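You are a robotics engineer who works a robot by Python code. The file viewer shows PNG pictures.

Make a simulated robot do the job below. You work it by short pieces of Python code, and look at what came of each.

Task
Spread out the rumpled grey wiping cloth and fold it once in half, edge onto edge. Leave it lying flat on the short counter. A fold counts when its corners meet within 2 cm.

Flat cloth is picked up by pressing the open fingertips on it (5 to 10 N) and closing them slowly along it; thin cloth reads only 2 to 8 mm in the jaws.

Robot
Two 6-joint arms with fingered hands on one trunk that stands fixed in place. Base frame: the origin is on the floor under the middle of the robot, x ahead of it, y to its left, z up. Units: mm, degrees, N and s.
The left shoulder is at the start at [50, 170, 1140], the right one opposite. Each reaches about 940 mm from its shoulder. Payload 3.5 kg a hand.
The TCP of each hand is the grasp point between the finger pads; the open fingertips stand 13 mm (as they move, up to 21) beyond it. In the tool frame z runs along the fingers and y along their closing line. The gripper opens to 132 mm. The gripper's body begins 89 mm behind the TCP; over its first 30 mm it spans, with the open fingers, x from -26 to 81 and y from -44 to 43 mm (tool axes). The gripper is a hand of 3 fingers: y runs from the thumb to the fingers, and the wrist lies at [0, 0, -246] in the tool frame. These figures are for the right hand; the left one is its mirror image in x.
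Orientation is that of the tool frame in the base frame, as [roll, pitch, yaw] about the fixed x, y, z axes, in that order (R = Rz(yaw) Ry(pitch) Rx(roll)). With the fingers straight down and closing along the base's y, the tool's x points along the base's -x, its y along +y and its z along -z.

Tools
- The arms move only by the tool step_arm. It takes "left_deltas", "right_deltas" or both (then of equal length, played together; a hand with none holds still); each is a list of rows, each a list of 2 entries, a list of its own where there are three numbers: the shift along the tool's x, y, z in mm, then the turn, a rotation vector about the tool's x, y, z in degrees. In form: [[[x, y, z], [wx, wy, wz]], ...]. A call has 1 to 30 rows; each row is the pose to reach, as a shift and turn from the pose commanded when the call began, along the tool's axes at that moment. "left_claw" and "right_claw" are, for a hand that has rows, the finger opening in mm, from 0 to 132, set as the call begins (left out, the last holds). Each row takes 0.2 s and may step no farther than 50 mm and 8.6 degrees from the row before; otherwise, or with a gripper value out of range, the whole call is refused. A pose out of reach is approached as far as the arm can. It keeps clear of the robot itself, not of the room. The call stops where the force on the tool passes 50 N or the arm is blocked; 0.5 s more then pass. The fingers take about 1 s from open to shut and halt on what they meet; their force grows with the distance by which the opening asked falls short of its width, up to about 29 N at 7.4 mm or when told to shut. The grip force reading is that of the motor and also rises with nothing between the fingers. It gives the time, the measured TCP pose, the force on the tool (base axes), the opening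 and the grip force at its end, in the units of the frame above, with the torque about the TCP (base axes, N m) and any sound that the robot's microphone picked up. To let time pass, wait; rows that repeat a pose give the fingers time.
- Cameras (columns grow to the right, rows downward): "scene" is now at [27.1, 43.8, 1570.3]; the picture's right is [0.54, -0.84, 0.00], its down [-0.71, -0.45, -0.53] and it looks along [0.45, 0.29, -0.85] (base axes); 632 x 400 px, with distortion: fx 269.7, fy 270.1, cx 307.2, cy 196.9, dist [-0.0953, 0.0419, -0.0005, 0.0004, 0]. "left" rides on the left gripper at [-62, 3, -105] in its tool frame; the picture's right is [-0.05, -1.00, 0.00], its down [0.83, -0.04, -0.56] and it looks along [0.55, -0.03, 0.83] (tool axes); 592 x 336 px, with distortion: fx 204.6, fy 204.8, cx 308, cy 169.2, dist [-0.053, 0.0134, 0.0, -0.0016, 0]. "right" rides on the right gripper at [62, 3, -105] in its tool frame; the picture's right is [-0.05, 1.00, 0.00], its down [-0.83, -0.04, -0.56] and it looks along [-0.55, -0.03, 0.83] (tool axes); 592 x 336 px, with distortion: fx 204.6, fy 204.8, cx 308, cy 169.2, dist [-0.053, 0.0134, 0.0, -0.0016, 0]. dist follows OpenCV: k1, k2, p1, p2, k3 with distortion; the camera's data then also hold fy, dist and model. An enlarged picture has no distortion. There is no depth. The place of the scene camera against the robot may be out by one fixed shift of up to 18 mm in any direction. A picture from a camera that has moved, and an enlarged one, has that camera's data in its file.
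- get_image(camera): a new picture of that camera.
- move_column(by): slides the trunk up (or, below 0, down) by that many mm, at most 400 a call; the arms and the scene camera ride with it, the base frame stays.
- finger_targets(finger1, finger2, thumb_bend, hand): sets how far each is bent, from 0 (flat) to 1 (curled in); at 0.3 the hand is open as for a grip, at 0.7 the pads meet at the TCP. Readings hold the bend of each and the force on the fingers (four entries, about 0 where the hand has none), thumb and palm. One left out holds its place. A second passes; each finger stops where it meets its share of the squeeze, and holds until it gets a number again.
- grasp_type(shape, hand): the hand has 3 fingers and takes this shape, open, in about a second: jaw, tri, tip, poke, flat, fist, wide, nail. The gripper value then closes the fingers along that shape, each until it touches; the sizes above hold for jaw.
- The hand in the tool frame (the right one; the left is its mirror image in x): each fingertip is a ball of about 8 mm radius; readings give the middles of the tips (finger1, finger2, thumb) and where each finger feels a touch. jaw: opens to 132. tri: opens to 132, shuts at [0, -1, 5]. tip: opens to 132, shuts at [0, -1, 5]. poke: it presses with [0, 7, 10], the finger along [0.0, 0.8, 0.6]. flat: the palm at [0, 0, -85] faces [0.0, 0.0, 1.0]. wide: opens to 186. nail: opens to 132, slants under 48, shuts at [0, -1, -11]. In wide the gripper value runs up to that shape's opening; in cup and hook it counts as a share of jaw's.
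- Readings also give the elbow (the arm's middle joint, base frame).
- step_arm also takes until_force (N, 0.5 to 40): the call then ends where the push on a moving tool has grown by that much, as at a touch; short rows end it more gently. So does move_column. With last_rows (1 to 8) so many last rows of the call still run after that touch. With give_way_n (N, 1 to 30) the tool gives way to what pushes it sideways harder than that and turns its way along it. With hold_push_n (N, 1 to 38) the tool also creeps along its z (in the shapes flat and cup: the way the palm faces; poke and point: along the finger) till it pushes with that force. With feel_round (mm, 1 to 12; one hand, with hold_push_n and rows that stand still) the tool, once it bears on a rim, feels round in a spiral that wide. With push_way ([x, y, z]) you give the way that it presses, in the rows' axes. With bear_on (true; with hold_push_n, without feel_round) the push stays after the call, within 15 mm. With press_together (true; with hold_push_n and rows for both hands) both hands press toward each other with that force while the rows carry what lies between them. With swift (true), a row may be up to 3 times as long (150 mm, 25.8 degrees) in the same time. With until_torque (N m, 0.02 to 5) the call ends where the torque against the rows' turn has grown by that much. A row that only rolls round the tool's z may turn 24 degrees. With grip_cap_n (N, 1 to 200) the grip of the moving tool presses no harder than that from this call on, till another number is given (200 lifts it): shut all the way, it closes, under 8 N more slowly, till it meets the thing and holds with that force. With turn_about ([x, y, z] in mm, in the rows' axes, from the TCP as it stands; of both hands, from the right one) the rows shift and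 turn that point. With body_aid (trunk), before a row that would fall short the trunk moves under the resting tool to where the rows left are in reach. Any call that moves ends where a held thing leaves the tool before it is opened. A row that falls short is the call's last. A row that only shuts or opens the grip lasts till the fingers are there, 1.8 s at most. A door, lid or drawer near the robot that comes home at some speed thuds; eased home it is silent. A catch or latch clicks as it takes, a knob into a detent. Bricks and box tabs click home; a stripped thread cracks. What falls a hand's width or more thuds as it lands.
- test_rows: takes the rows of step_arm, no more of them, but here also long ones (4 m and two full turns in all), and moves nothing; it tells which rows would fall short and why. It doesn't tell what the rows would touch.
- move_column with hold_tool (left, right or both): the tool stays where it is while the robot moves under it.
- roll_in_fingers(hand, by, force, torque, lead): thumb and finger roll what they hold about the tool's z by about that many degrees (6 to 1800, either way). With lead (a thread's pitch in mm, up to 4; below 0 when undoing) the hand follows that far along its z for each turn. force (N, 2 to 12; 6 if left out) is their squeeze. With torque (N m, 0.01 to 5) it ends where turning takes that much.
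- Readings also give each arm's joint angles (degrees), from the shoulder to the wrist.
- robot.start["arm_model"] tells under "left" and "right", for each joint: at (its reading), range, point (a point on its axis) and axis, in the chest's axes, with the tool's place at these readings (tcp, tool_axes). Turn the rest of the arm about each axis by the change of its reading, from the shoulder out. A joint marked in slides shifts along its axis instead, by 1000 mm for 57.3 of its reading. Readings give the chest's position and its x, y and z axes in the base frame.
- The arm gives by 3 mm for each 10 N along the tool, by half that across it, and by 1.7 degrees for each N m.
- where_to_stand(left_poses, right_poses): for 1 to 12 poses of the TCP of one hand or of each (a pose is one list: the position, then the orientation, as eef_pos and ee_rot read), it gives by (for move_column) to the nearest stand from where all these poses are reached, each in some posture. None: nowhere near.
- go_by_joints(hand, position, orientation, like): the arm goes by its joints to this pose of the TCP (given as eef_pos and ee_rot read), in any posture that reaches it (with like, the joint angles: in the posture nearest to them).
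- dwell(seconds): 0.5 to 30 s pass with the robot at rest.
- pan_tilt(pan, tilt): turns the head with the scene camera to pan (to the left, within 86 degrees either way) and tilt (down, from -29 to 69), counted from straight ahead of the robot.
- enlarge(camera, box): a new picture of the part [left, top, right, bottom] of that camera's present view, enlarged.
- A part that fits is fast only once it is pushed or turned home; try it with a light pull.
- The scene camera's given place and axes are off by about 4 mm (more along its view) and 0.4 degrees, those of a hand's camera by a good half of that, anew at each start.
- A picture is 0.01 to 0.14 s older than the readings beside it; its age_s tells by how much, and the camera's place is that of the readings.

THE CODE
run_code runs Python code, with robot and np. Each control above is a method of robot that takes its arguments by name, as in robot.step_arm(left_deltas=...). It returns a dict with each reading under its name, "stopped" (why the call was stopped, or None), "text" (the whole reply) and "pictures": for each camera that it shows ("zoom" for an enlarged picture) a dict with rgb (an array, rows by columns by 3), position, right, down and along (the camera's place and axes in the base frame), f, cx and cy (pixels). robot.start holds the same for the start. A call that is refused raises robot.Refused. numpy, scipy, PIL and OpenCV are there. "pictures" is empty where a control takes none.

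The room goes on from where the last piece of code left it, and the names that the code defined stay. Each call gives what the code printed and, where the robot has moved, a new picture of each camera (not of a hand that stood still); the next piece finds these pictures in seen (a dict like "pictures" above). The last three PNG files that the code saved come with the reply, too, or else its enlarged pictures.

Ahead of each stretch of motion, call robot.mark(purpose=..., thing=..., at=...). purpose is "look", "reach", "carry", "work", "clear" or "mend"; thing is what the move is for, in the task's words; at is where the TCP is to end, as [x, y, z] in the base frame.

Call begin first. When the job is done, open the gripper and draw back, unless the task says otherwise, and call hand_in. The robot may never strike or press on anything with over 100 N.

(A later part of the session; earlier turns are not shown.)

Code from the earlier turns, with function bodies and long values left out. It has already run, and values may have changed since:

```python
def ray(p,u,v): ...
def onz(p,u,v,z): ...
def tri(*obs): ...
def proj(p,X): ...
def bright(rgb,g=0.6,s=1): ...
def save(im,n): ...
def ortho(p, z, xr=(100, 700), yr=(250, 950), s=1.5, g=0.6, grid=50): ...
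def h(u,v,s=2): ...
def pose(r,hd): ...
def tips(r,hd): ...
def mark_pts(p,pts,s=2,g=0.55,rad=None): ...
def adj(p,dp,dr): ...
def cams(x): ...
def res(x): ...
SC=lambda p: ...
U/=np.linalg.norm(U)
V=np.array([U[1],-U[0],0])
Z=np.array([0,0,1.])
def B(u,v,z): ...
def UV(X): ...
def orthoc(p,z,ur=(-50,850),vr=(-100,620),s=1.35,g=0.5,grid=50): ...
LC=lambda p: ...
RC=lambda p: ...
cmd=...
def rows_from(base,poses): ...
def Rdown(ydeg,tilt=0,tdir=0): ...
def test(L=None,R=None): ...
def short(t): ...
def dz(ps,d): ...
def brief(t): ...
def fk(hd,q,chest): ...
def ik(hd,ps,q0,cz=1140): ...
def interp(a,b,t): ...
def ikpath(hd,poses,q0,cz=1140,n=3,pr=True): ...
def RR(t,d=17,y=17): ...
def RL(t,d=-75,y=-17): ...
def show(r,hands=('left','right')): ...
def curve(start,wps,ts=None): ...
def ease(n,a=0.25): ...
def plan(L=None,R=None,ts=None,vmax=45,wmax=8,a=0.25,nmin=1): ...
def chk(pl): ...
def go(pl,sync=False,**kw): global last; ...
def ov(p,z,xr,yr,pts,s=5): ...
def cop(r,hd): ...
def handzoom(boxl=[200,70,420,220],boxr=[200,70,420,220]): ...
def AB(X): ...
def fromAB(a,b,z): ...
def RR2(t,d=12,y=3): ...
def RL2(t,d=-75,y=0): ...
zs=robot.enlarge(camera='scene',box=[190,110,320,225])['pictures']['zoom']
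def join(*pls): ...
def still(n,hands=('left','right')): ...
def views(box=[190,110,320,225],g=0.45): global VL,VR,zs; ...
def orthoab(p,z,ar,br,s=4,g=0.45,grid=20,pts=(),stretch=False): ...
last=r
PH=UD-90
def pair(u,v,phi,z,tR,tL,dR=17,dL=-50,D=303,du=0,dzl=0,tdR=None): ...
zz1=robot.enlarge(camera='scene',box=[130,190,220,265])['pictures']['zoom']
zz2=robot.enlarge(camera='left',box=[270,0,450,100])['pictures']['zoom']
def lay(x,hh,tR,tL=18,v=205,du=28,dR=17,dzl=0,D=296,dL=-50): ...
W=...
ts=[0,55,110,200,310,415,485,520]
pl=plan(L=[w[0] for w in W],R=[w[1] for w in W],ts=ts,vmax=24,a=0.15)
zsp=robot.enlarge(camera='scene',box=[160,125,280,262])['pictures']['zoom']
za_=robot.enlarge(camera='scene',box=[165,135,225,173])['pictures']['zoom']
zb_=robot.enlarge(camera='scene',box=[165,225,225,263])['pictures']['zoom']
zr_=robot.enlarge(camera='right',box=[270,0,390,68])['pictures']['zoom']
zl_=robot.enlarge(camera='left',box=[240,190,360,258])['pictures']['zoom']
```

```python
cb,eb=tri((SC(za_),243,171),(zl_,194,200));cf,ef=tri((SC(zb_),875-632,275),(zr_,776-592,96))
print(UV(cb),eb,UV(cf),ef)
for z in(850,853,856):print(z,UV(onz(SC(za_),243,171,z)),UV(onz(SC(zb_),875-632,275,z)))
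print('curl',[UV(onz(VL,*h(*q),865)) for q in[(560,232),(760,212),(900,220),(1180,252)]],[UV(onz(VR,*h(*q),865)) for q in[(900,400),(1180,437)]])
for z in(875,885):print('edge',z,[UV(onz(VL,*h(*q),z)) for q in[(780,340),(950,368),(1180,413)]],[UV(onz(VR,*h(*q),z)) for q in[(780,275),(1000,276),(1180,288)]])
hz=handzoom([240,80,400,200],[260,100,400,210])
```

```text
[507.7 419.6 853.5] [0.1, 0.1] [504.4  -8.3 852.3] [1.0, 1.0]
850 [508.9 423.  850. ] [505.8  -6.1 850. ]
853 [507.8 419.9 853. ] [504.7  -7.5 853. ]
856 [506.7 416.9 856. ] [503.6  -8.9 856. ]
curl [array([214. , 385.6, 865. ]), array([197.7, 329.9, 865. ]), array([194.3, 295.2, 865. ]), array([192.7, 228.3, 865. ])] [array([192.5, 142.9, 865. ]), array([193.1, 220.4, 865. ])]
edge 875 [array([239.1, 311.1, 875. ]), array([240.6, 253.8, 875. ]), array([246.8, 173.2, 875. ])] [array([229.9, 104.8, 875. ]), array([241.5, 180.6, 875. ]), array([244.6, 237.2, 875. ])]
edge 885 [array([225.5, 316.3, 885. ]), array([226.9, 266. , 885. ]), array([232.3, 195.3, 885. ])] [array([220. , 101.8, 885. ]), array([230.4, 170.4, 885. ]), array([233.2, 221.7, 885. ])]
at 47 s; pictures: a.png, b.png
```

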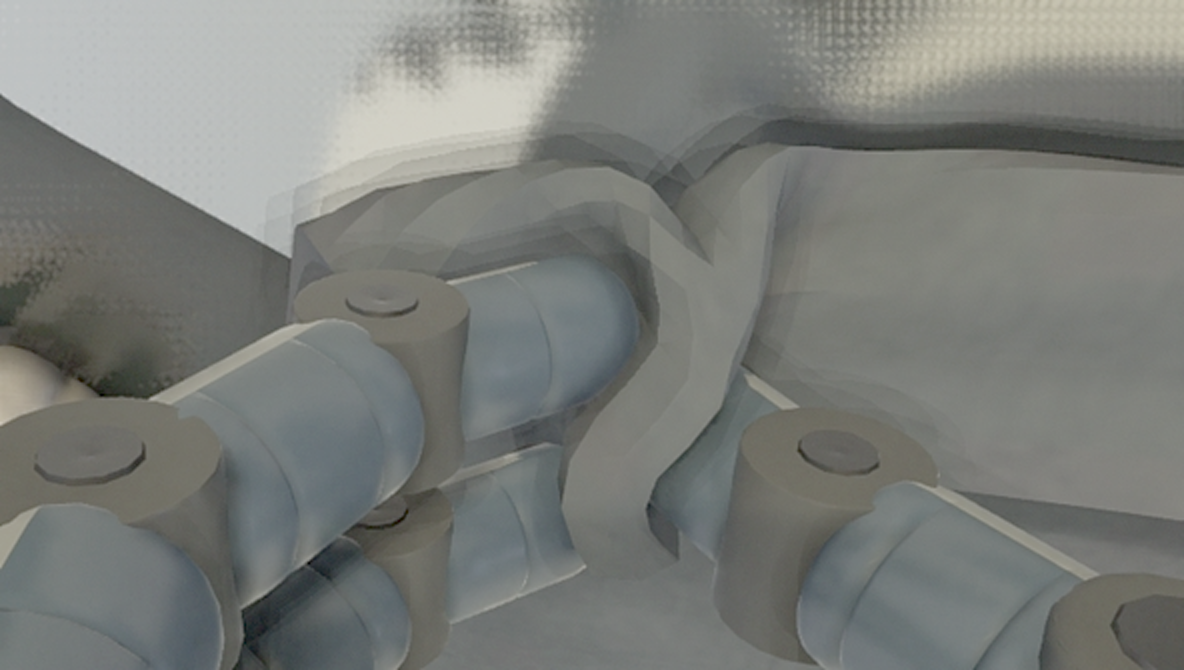

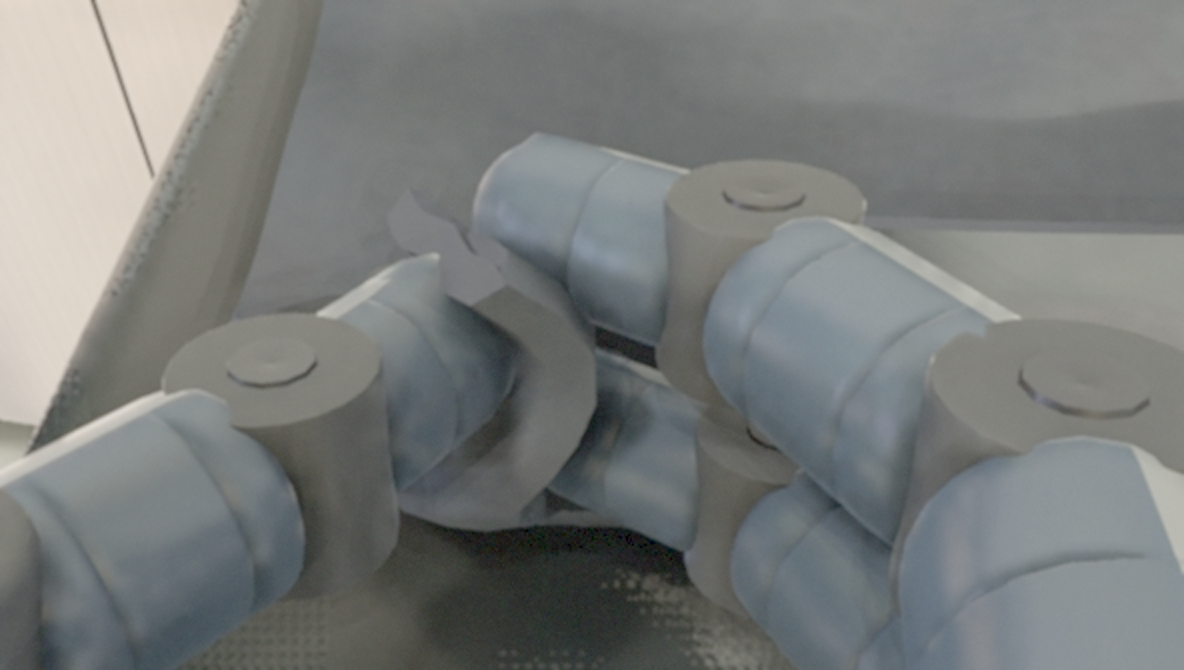

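```python
def fp(u,hh,tR,tL,du,dzl=-4,dR=12,dL=-20,v=206,D=298): return pair(u,v,PH,851+hh,tR,tL,dR=dR,du=du,dzl=dzl,D=D,dL=dL)
W=[fp(228,72,68,25,28),fp(275,118,66,25,26),fp(325,135,64,25,24),fp(378,108,61,25,22),fp(425,66,58,25,20),fp(456,38,56,25,19)]
ts=[0,50,115,168,228,290,332]
pl=plan(L=[w[0] for w in W],R=[w[1] for w in W],ts=ts,vmax=19,a=0.18)
print(len(pl['left']),chk(pl),UV(W[-1][0][0]),UV(W[-1][1][0]))
if chk(pl)=='OK' and len(pl['left'])<=30:
    robot.mark(purpose='work',thing='grey wiping cloth',at=pl['left'][-1][0].round().tolist())
    r=go(pl);show(r)
    views([130,100,340,260])
```

```text
22 OK [472.3 366.  892.2] [450.1  53.1 892.4]
!! deviation right [-2.7  0.7  1.3] 0.3
t 51.7 stopped None chest [-0.0, 1.1, 1220.5]
left [357.4, 758.2, 895.1] [472.2 366.3 895.1] [170.9, -22.8, 137.4] F [-2.8, -1.4, -0.1] T [-0.04, 0.01, 0.05] open 6.0 g 20.8 ff [0.1, 0.0, 0.0, 0.0, 0.1, 0.1] tips [[-11.6, -2.9, 3.5], [12.1, -3.2, 2.0], [-0.8, -18.2, 3.2]]
right [151.3, 519.8, 893.7] [452.5  51.7 893.7] [-179.9, -56.3, 147.4] F [2.2, 2.1, -0.3] T [0.06, -0.01, -0.02] open 1.8 g 19.8 ff [0.1, 0.1, 0.1, 0.0, 0.1, 0.0] tips [[12.8, 11.3, 6.9], [-11.3, 16.2, 5.2], [-0.1, -1.1, 1.5]]
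at 52 s; pictures: scene, right, left, a.png, b.png, c.png
```

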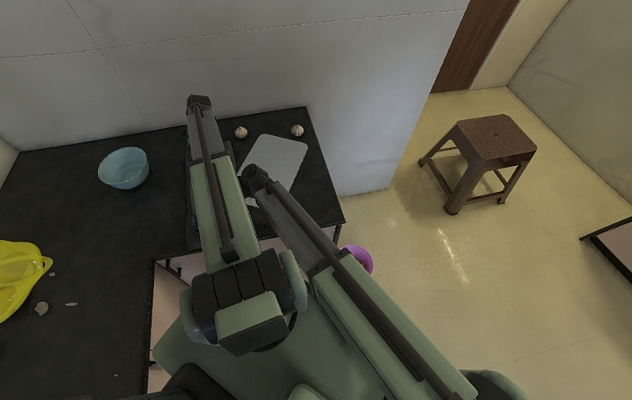

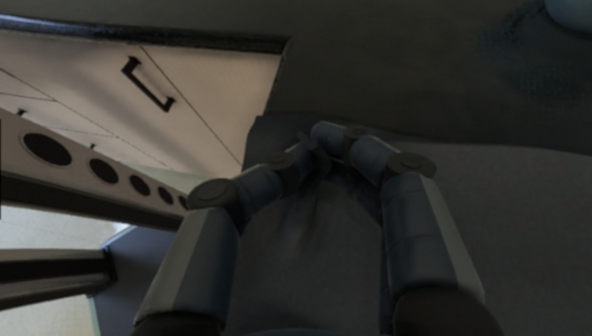

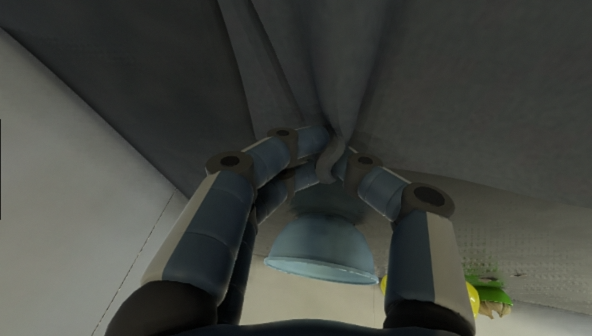

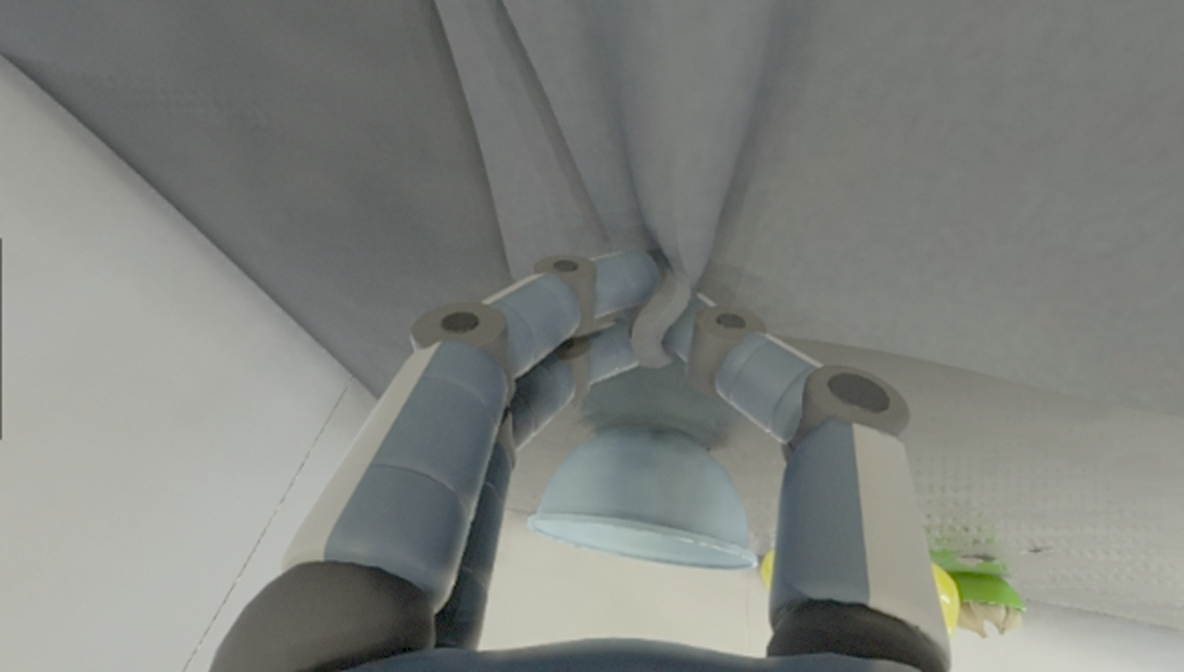

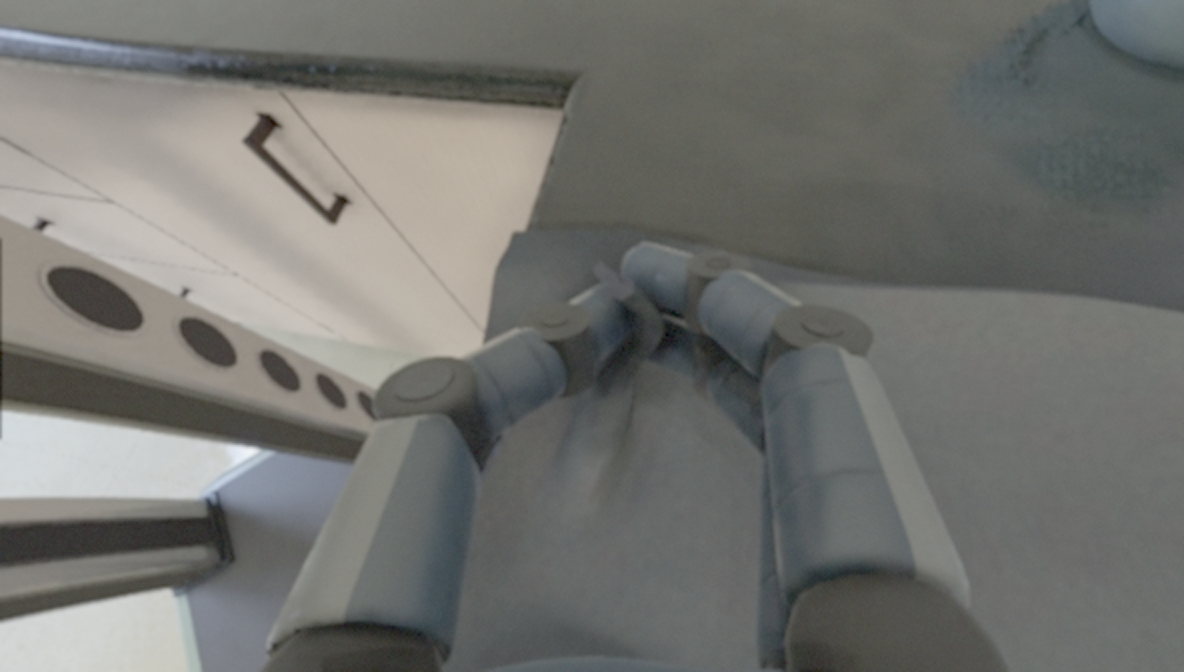

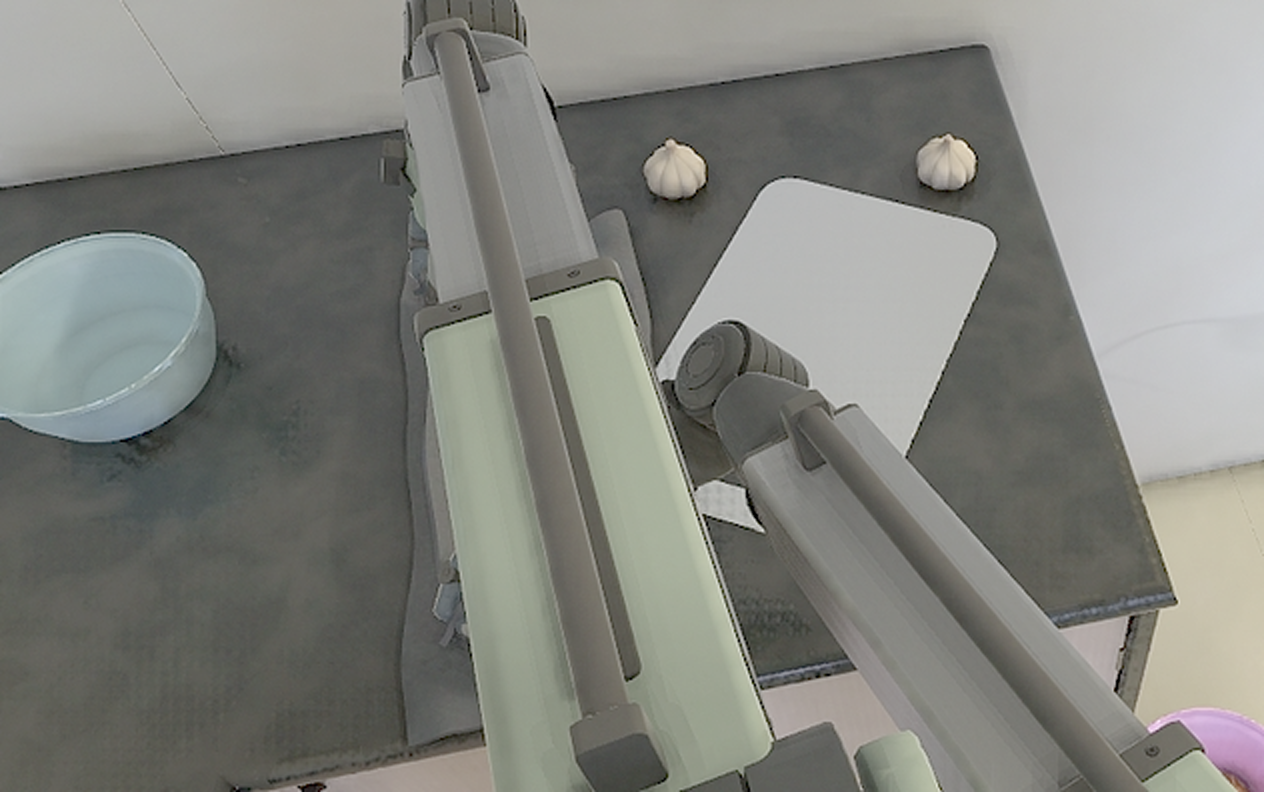

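```python
zq=robot.enlarge(camera='scene',box=[170,190,230,255])['pictures']['zoom']
zq2=robot.enlarge(camera='scene',box=[170,130,245,195])['pictures']['zoom']
save(bright(zq['rgb'],0.45,2),'a.png');save(bright(zq2['rgb'],0.45,2),'b.png')
print('bottom front',UV(onz(VR,*h(513,235),852)),UV(onz(SC(zs),*h(408,745),852)))
print('bottom edge',[UV(onz(VR,*h(*q),853)) for q in[(600,228),(700,243),(800,268),(870,283)]])
for z in(870,880,890):
    print(z,'top edge R',[UV(onz(VR,*h(*q),z)) for q in[(790,284),(900,287),(1050,294),(1180,312)]],'L',[UV(onz(VL,*h(*q),z)) for q in[(780,338),(900,358),(1050,385),(1180,413)]])
for z in(858,865,872): print('fold',z,[UV(onz(SC(zs),*h(*q),z)) for q in[(622,212),(640,270),(650,340)]])
hz=handzoom([230,80,400,200],[240,100,400,210])
save(np.hstack([bright(hz[0]['rgb'],0.45),bright(hz[1]['rgb'],0.45)]),'c.png');save(bright(zq['rgb'],0.45,2),'a.png');save(bright(zq2['rgb'],0.45,2),'b.png')
```

```text
bottom front [505.2  -6.7 852. ] [508.6  -5.7 852. ]
bottom edge [array([514. ,  32.7, 853. ]), array([512.5,  78.3, 853. ]), array([506.3, 122.1, 853. ]), array([503.6, 151.6, 853. ])]
870 top edge R [array([486.7, 112.2, 870. ]), array([492.1, 153.3, 870. ]), array([498.2, 209.5, 870. ]), array([497.6, 253.8, 870. ])] L [array([502.1, 308.5, 870. ]), array([503.5, 262.1, 870. ]), array([506.4, 202.5, 870. ]), array([512.1, 149. , 870. ])]
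880 top edge R [array([480.3, 108.9, 880. ]), array([485.3, 146.9, 880. ]), array([491. , 198.9, 880. ]), array([490.4, 240. , 880. ])] L [array([488.7, 313.7, 880. ]), array([489.9, 272.2, 880. ]), array([492.5, 218.9, 880. ]), array([497.6, 171.1, 880. ])]
890 top edge R [array([473.9, 105.6, 890. ]), array([478.5, 140.6, 890. ]), array([483.7, 188.4, 890. ]), array([483.2, 226.2, 890. ])] L [array([475.2, 318.9, 890. ]), array([476.3, 282.3, 890. ]), array([478.6, 235.3, 890. ]), array([483.1, 193.1, 890. ])]
fold 858 [array([337.4, 429.5, 858. ]), array([328.2, 361.9, 858. ]), array([326.6, 287.9, 858. ])]
fold 865 [array([336.3, 422.3, 865. ]), array([327.1, 355.3, 865. ]), array([325.5, 282. , 865. ])]
fold 872 [array([335.2, 415.1, 872. ]), array([326.1, 348.7, 872. ]), array([324.5, 276. , 872. ])]
at 52 s; pictures: c.png, a.png, b.png
```

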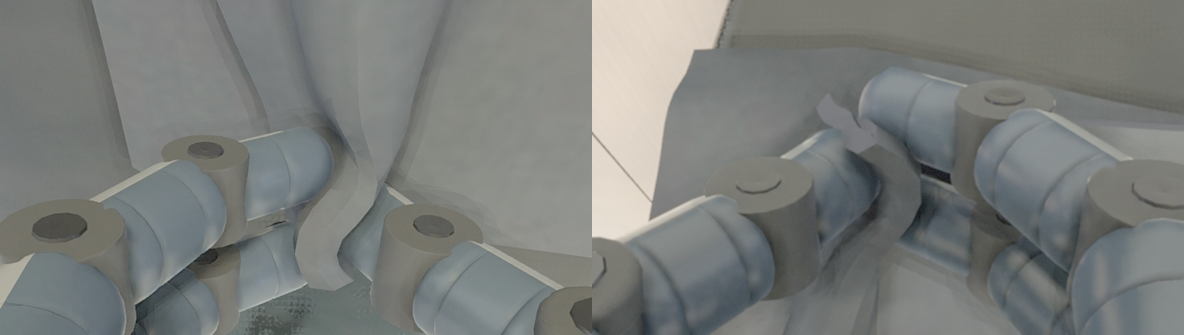

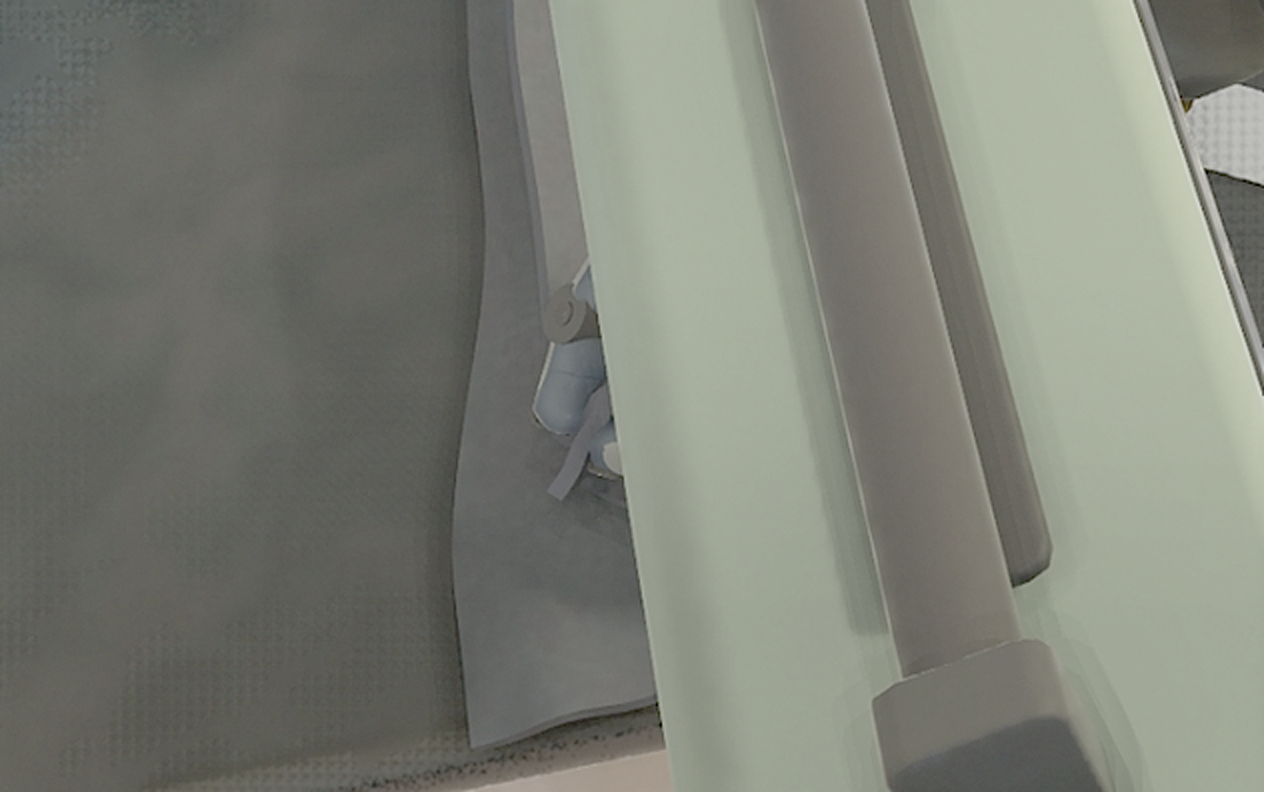

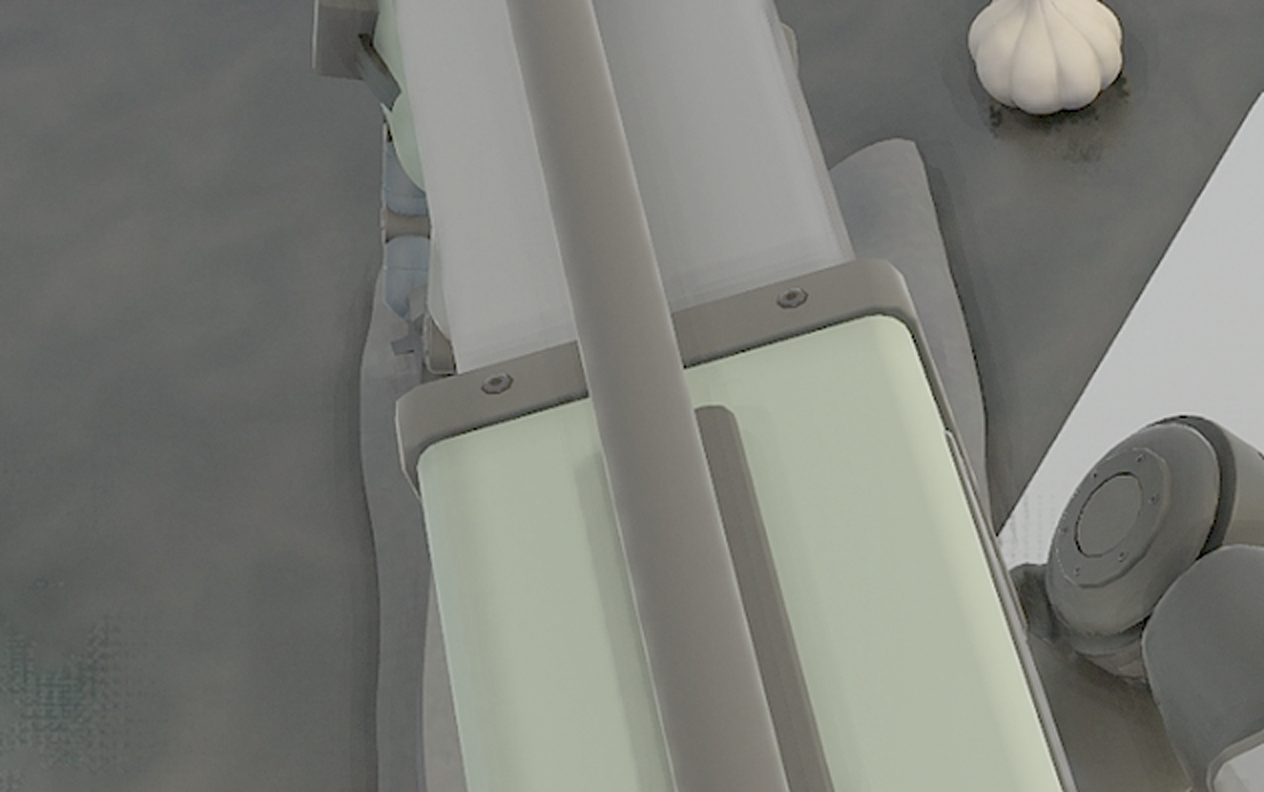

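```python
X,er=tri((SC(zq),*h(556,495)),(hz[1],828-592,99));print('top front corner',UV(X),er, pose(last,'right')[1].inv().apply(X-pose(last,'right')[0]))
X,er=tri((SC(zq2),*h(393,347)),(hz[0],330,288));print('left ridge end',UV(X),er)
print('bottom front',UV(tri((SC(zq),*h(471,747)),(hz[1],694-592,50))[0]))
print('bottom back side',[UV(onz(VL,*h(*q),853)) for q in[(433,0),(470,130),(511,277)]])
print('top back side',[[UV(onz(VL,*h(*q),z)) for q in[(500,0),(550,120),(606,240)]] for z in (865,875)])
print('bottom edge scene',[UV(onz(SC(zq2),*h(*q),853)) for q in[(381,260),(361,380),(366,490),(379,600),(376,780)]])
print('top edge scene',[UV(onz(SC(zq2),*h(*q),886)) for q in[(428,600),(421,680),(425,780)]],[UV(onz(SC(zq),*h(*q),886)) for q in[(507,20),(522,170),(540,290)]])
```

```text
top front corner [475.   43.4 884.9] [0.0, 0.0] [ 5.845074   -3.50006326 24.63076668]
left ridge end [496.2 351.5 890.6] [3.8, 3.8]
bottom front [507.1  -7.  852.6]
bottom back side [array([410. , 420.7, 853. ]), array([442.8, 420.6, 853. ]), array([509.3, 421. , 853. ])]
top back side [[array([405.4, 398.7, 865. ]), array([430.5, 390.8, 865. ]), array([469.3, 376.4, 865. ])], [array([402.4, 394.6, 875. ]), array([425. , 387.5, 875. ]), array([459.8, 374.6, 875. ])]]
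bottom edge scene [array([511.8, 422. , 853. ]), array([517.5, 371.2, 853. ]), array([515.4, 325.3, 853. ]), array([511. , 280.9, 853. ]), array([511.2, 214. , 853. ])]
top edge scene [array([484.6, 250.1, 886. ]), array([486.5, 221.5, 886. ]), array([485.2, 186.1, 886. ])] [array([487.5, 196.6, 886. ]), array([483.3, 145. , 886. ]), array([478.6, 105.4, 886. ])]
at 52 s; pictures: none, as the robot has not moved
```

```python
w=fp(482,27,60,25,13,dzl=-6,v=207,D=297)
print(UV(w[0][0]),UV(w[1][0]))
pl=plan(L=[w[0]],R=[w[1]],vmax=7,a=0.3);print(len(pl['left']),chk(pl))
if chk(pl)=='OK':
    robot.mark(purpose='work',thing='grey wiping cloth',at=pl['left'][-1][0].round().tolist())
    r=go(pl);show(r)
    views([150,120,280,262])
```

```text
[492.3 366.5 879.2] [475.9  54.7 881. ]
6 OK
t 53.3 stopped None chest [-0.0, 1.1, 1220.5]
left [343.8, 772.8, 880.5] [492.1 367.2 880.5] [170.9, -22.8, 137.4] F [-2.2, -0.3, 0.2] T [-0.03, 0.0, 0.06] open 6.0 g 19.9 ff [0.1, 0.0, 0.1, 0.0, 0.1, 0.0] tips [[-11.6, -2.9, 3.5], [12.1, -3.2, 2.0], [-0.8, -18.2, 3.2]]
right [136.1, 537.7, 880.8] [475.9  53.9 880.8] [-179.9, -59.7, 147.3] F [1.5, 1.1, 0.6] T [0.03, 0.01, -0.02] open 1.8 g 20.1 ff [0.1, 0.0, 0.0, 0.1, 0.0, 0.0] tips [[12.8, 11.3, 6.9], [-11.3, 16.2, 5.2], [-0.1, -1.1, 1.5]]
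at 53 s; pictures: scene, right, left, a.png, b.png, c.png
```

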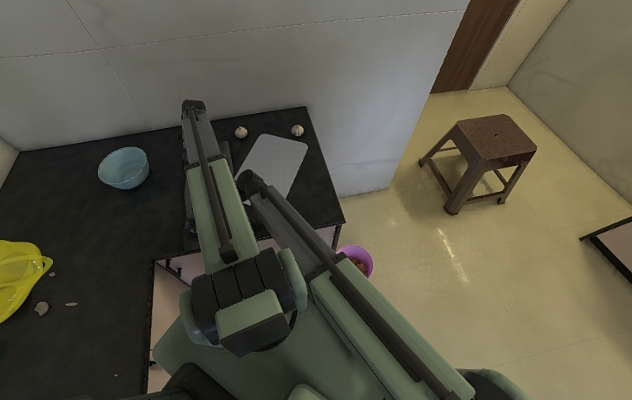

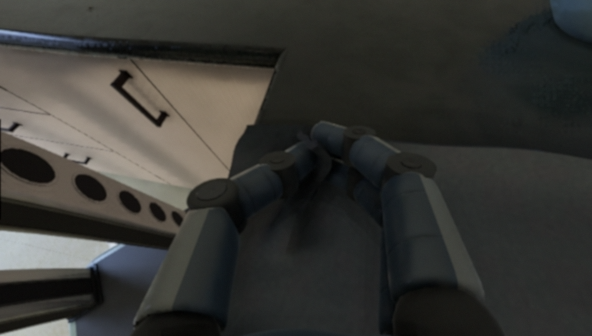

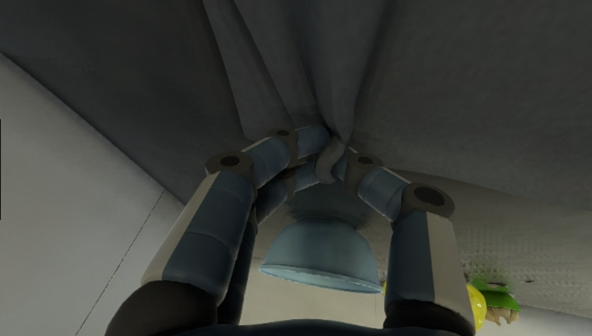

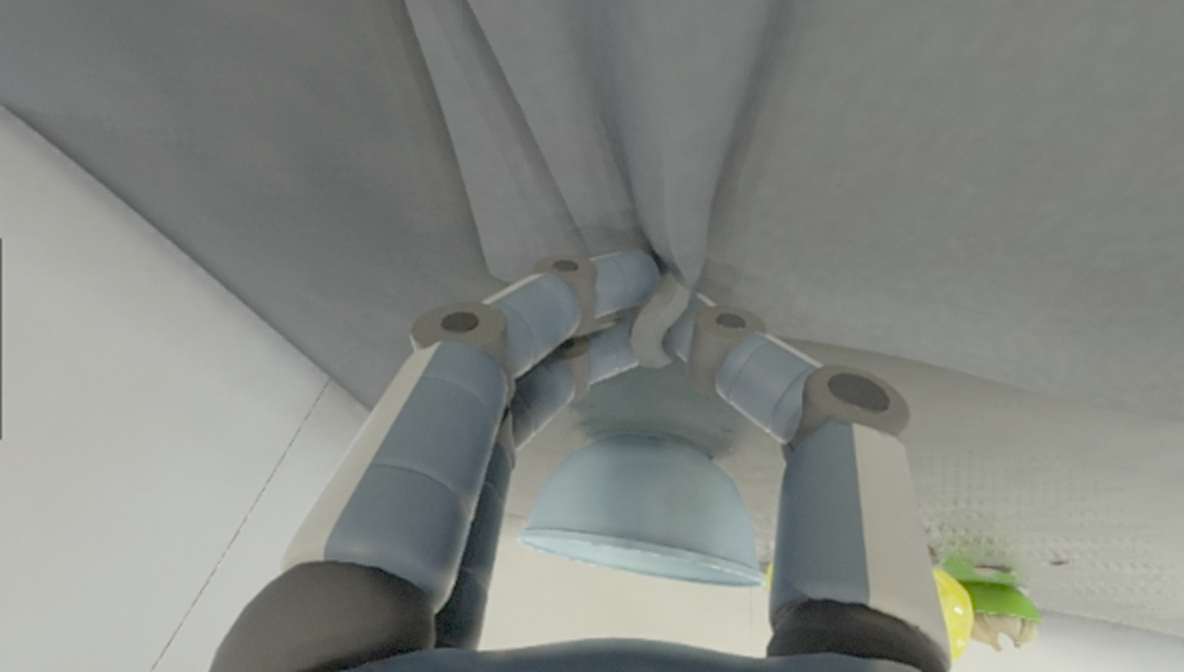

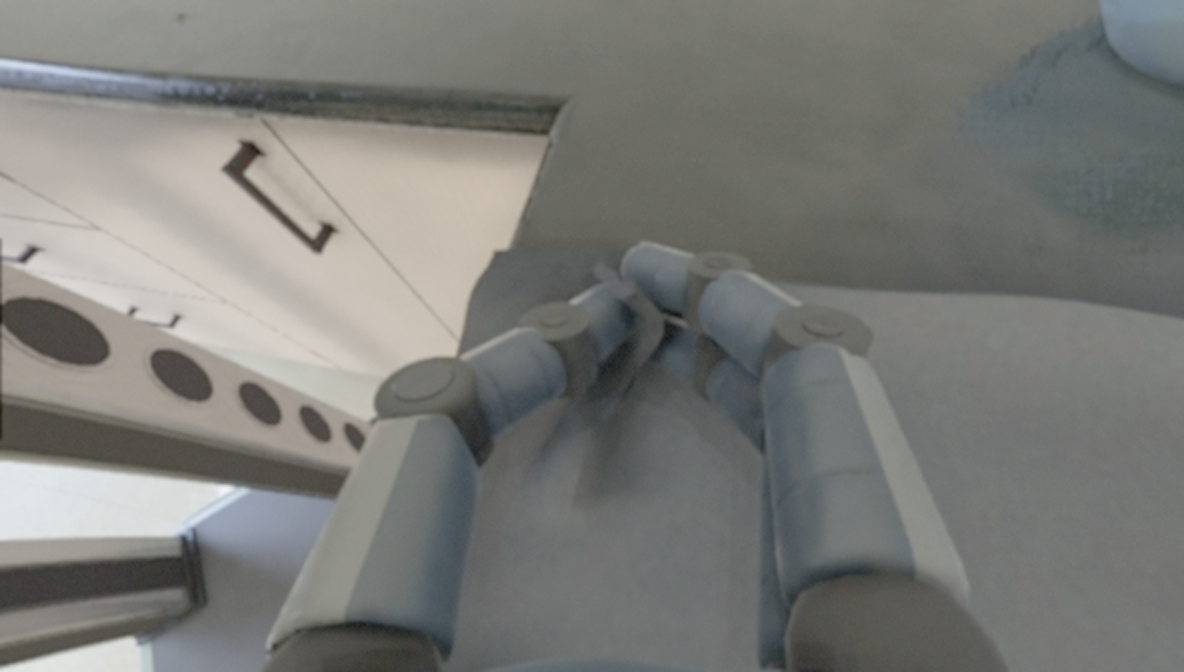

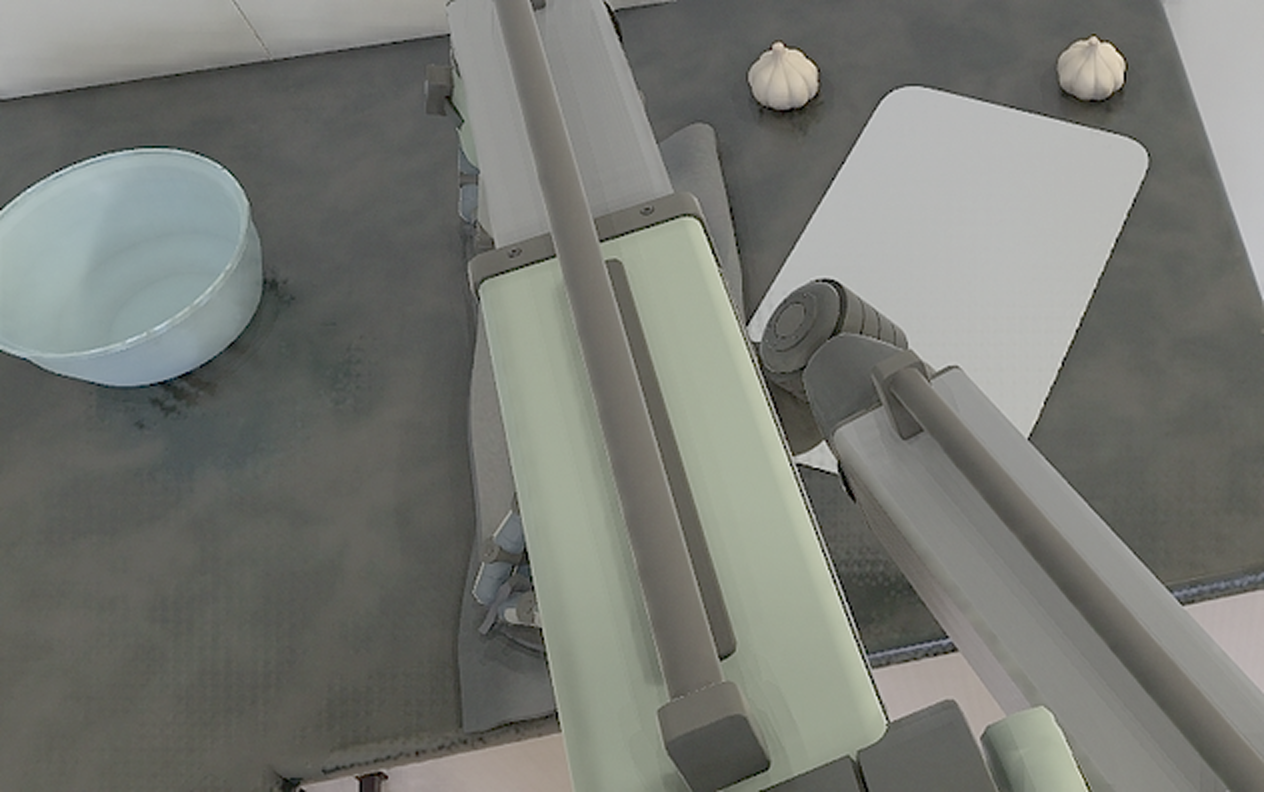

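```python
print('bottom front',UV(tri((SC(zs),*h(463,732)),(VR,*h(496,252)))[0]),UV(onz(VR,*h(496,252),852.5)))
print('bottom back',UV(onz(VL,*h(490,274),853)),[UV(onz(VL,*h(*q),853)) for q in[(403,0),(450,140)]])
for z in(870,875):
    print(z,'top edge R',[UV(onz(VR,*h(*q),z)) for q in[(790,285),(900,289),(1050,296),(1180,318)]],'L',[UV(onz(VL,*h(*q),z)) for q in[(780,338),(900,360),(1050,395),(1180,420)]])
print('top back side',[[UV(onz(VL,*h(*q),z)) for q in[(468,0),(525,120),(585,240)]] for z in (858,865)])
print('fold',[UV(onz(SC(zs),*h(*q),863)) for q in[(712,126),(730,210),(744,300)]])
print('bottom edge scene',[UV(onz(SC(zs),*h(*q),853)) for q in[(460,650),(470,560),(476,490)]])
X,er=tri((SC(zs),*h(483,632)),(VR,*h(599,268)));print('top front corner',UV(X),er)
zq=robot.enlarge(camera='scene',box=[170,190,230,255])['pictures']['zoom']
save(bright(zq['rgb'],0.4,2),'a.png')
```

```text
bottom front [517.6  -5.4 852.1] [516.5  -5.1 852.5]
bottom back [513.3 420.5 853. ] [array([425.2, 418.8, 853. ]), array([457.6, 418.6, 853. ])]
870 top edge R [array([505.6, 110.1, 870. ]), array([509.9, 147.3, 870. ]), array([515.3, 197.9, 870. ]), array([512.8, 236.7, 870. ])] L [array([504.2, 312.8, 870. ]), array([506.4, 271.9, 870. ]), array([513.5, 215.6, 870. ]), array([516.7, 169.7, 870. ])]
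875 top edge R [array([502. , 108.4, 875. ]), array([506.2, 144.1, 875. ]), array([511.3, 192.6, 875. ]), array([508.9, 229.7, 875. ])] L [array([497.5, 315.4, 875. ]), array([499.5, 277. , 875. ]), array([506.2, 224.1, 875. ]), array([509.2, 181. , 875. ])]
top back side [[array([422.9, 401.3, 858. ]), array([446.9, 393.4, 858. ]), array([484.2, 380.1, 858. ])], [array([420.7, 397.9, 865. ]), array([442.9, 390.6, 865. ]), array([477.4, 378.3, 865. ])]]
fold [array([344.9, 424.7, 863. ]), array([338.4, 341.1, 863. ]), array([335.5, 259.5, 863. ])]
bottom edge scene [array([520.5,  46.6, 853. ]), array([515.6, 106. , 853. ]), array([512.6, 155.5, 853. ])]
top front corner [500.1  44.5 873. ] [0.2, 0.2]
at 53 s; pictures: a.png
```

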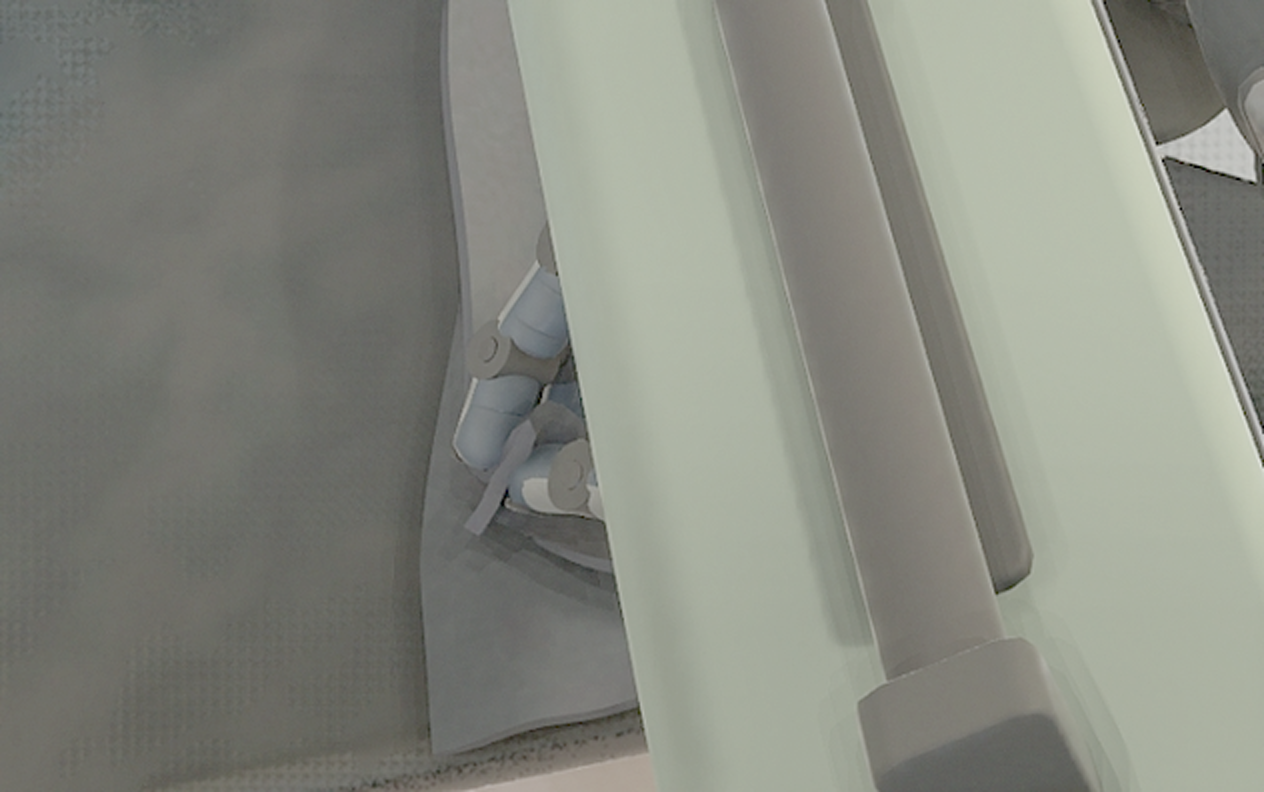

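```python
w=fp(488,28,62,25,9,dzl=-6,v=207,D=298)
pl=plan(L=[w[0]],R=[w[1]],vmax=4,a=0);print(len(pl['left']),chk(pl))
if chk(pl)=='OK':
    robot.mark(purpose='work',thing='grey wiping cloth',at=pl['left'][-1][0].round().tolist())
    r=go(pl);show(r)
    upL=(cmd['left'][0]+65*Z-10*U+10*V,cmd['left'][1]);upR=(cmd['right'][0]+60*Z-25*U-10*V,cmd['right'][1])
    pl=join(still(3),plan(L=[upL],R=[upR],vmax=18,a=0.4));print(len(pl['left']),chk(pl))
    robot.mark(purpose='clear',thing='grey wiping cloth',at=upL[0].round().tolist())
    r=go(pl,left_claw=70,right_claw=70,grip_cap_n=200);show(r)
    views([150,120,280,262])
```

```text
2 OK
t 54.1 stopped None chest [-0.1, 1.1, 1220.5]
left [341.6, 774.0, 881.9] [494.5 366.5 881.9] [170.9, -22.9, 137.4] F [-1.2, -1.9, 0.2] T [-0.01, 0.03, 0.05] open 6.0 g 20.2 ff [0.1, 0.0, 0.0, 0.0, 0.0, 0.0] tips [[-11.6, -2.9, 3.5], [12.1, -3.2, 2.0], [-0.8, -18.2, 3.2]]
right [131.4, 542.2, 882.1] [482.4  53.8 882.1] [-180.0, -62.1, 147.2] F [2.9, 1.9, -0.8] T [0.0, -0.03, -0.04] open 1.8 g 20.1 ff [0.0, 0.0, 0.0, 0.0, 0.1, 0.0] tips [[12.8, 11.3, 6.9], [-11.3, 16.2, 5.2], [-0.1, -1.1, 1.5]]
9 OK
t 57.0 stopped None chest [-0.0, 1.1, 1220.5]
left [356.4, 775.1, 945.7] [484.7 377.6 945.7] [170.9, -22.9, 137.3] F [0.6, -0.6, 0.1] T [-0.02, 0.01, -0.01] open 69.9 g 0.1 ff [0.0, 0.0, 0.0, 0.0, 0.1, 0.0] tips [[-12.2, 42.9, 4.7], [12.3, 42.8, 5.1], [0.3, -43.4, 3.5]]
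right [142.6, 517.7, 943.9] [457.2  44.1 943.9] [-179.9, -62.1, 147.1] F [-0.5, 0.1, 1.0] T [0.0, 0.0, -0.01] open 70.6 g 0.3 ff [0.1, 0.0, 0.0, 0.0, 0.0, 0.0] tips [[11.7, 42.6, 4.4], [-11.3, 43.4, 4.4], [0.6, -43.8, 5.0]]
at 57 s; pictures: scene, right, left, a.png, b.png, c.png
```

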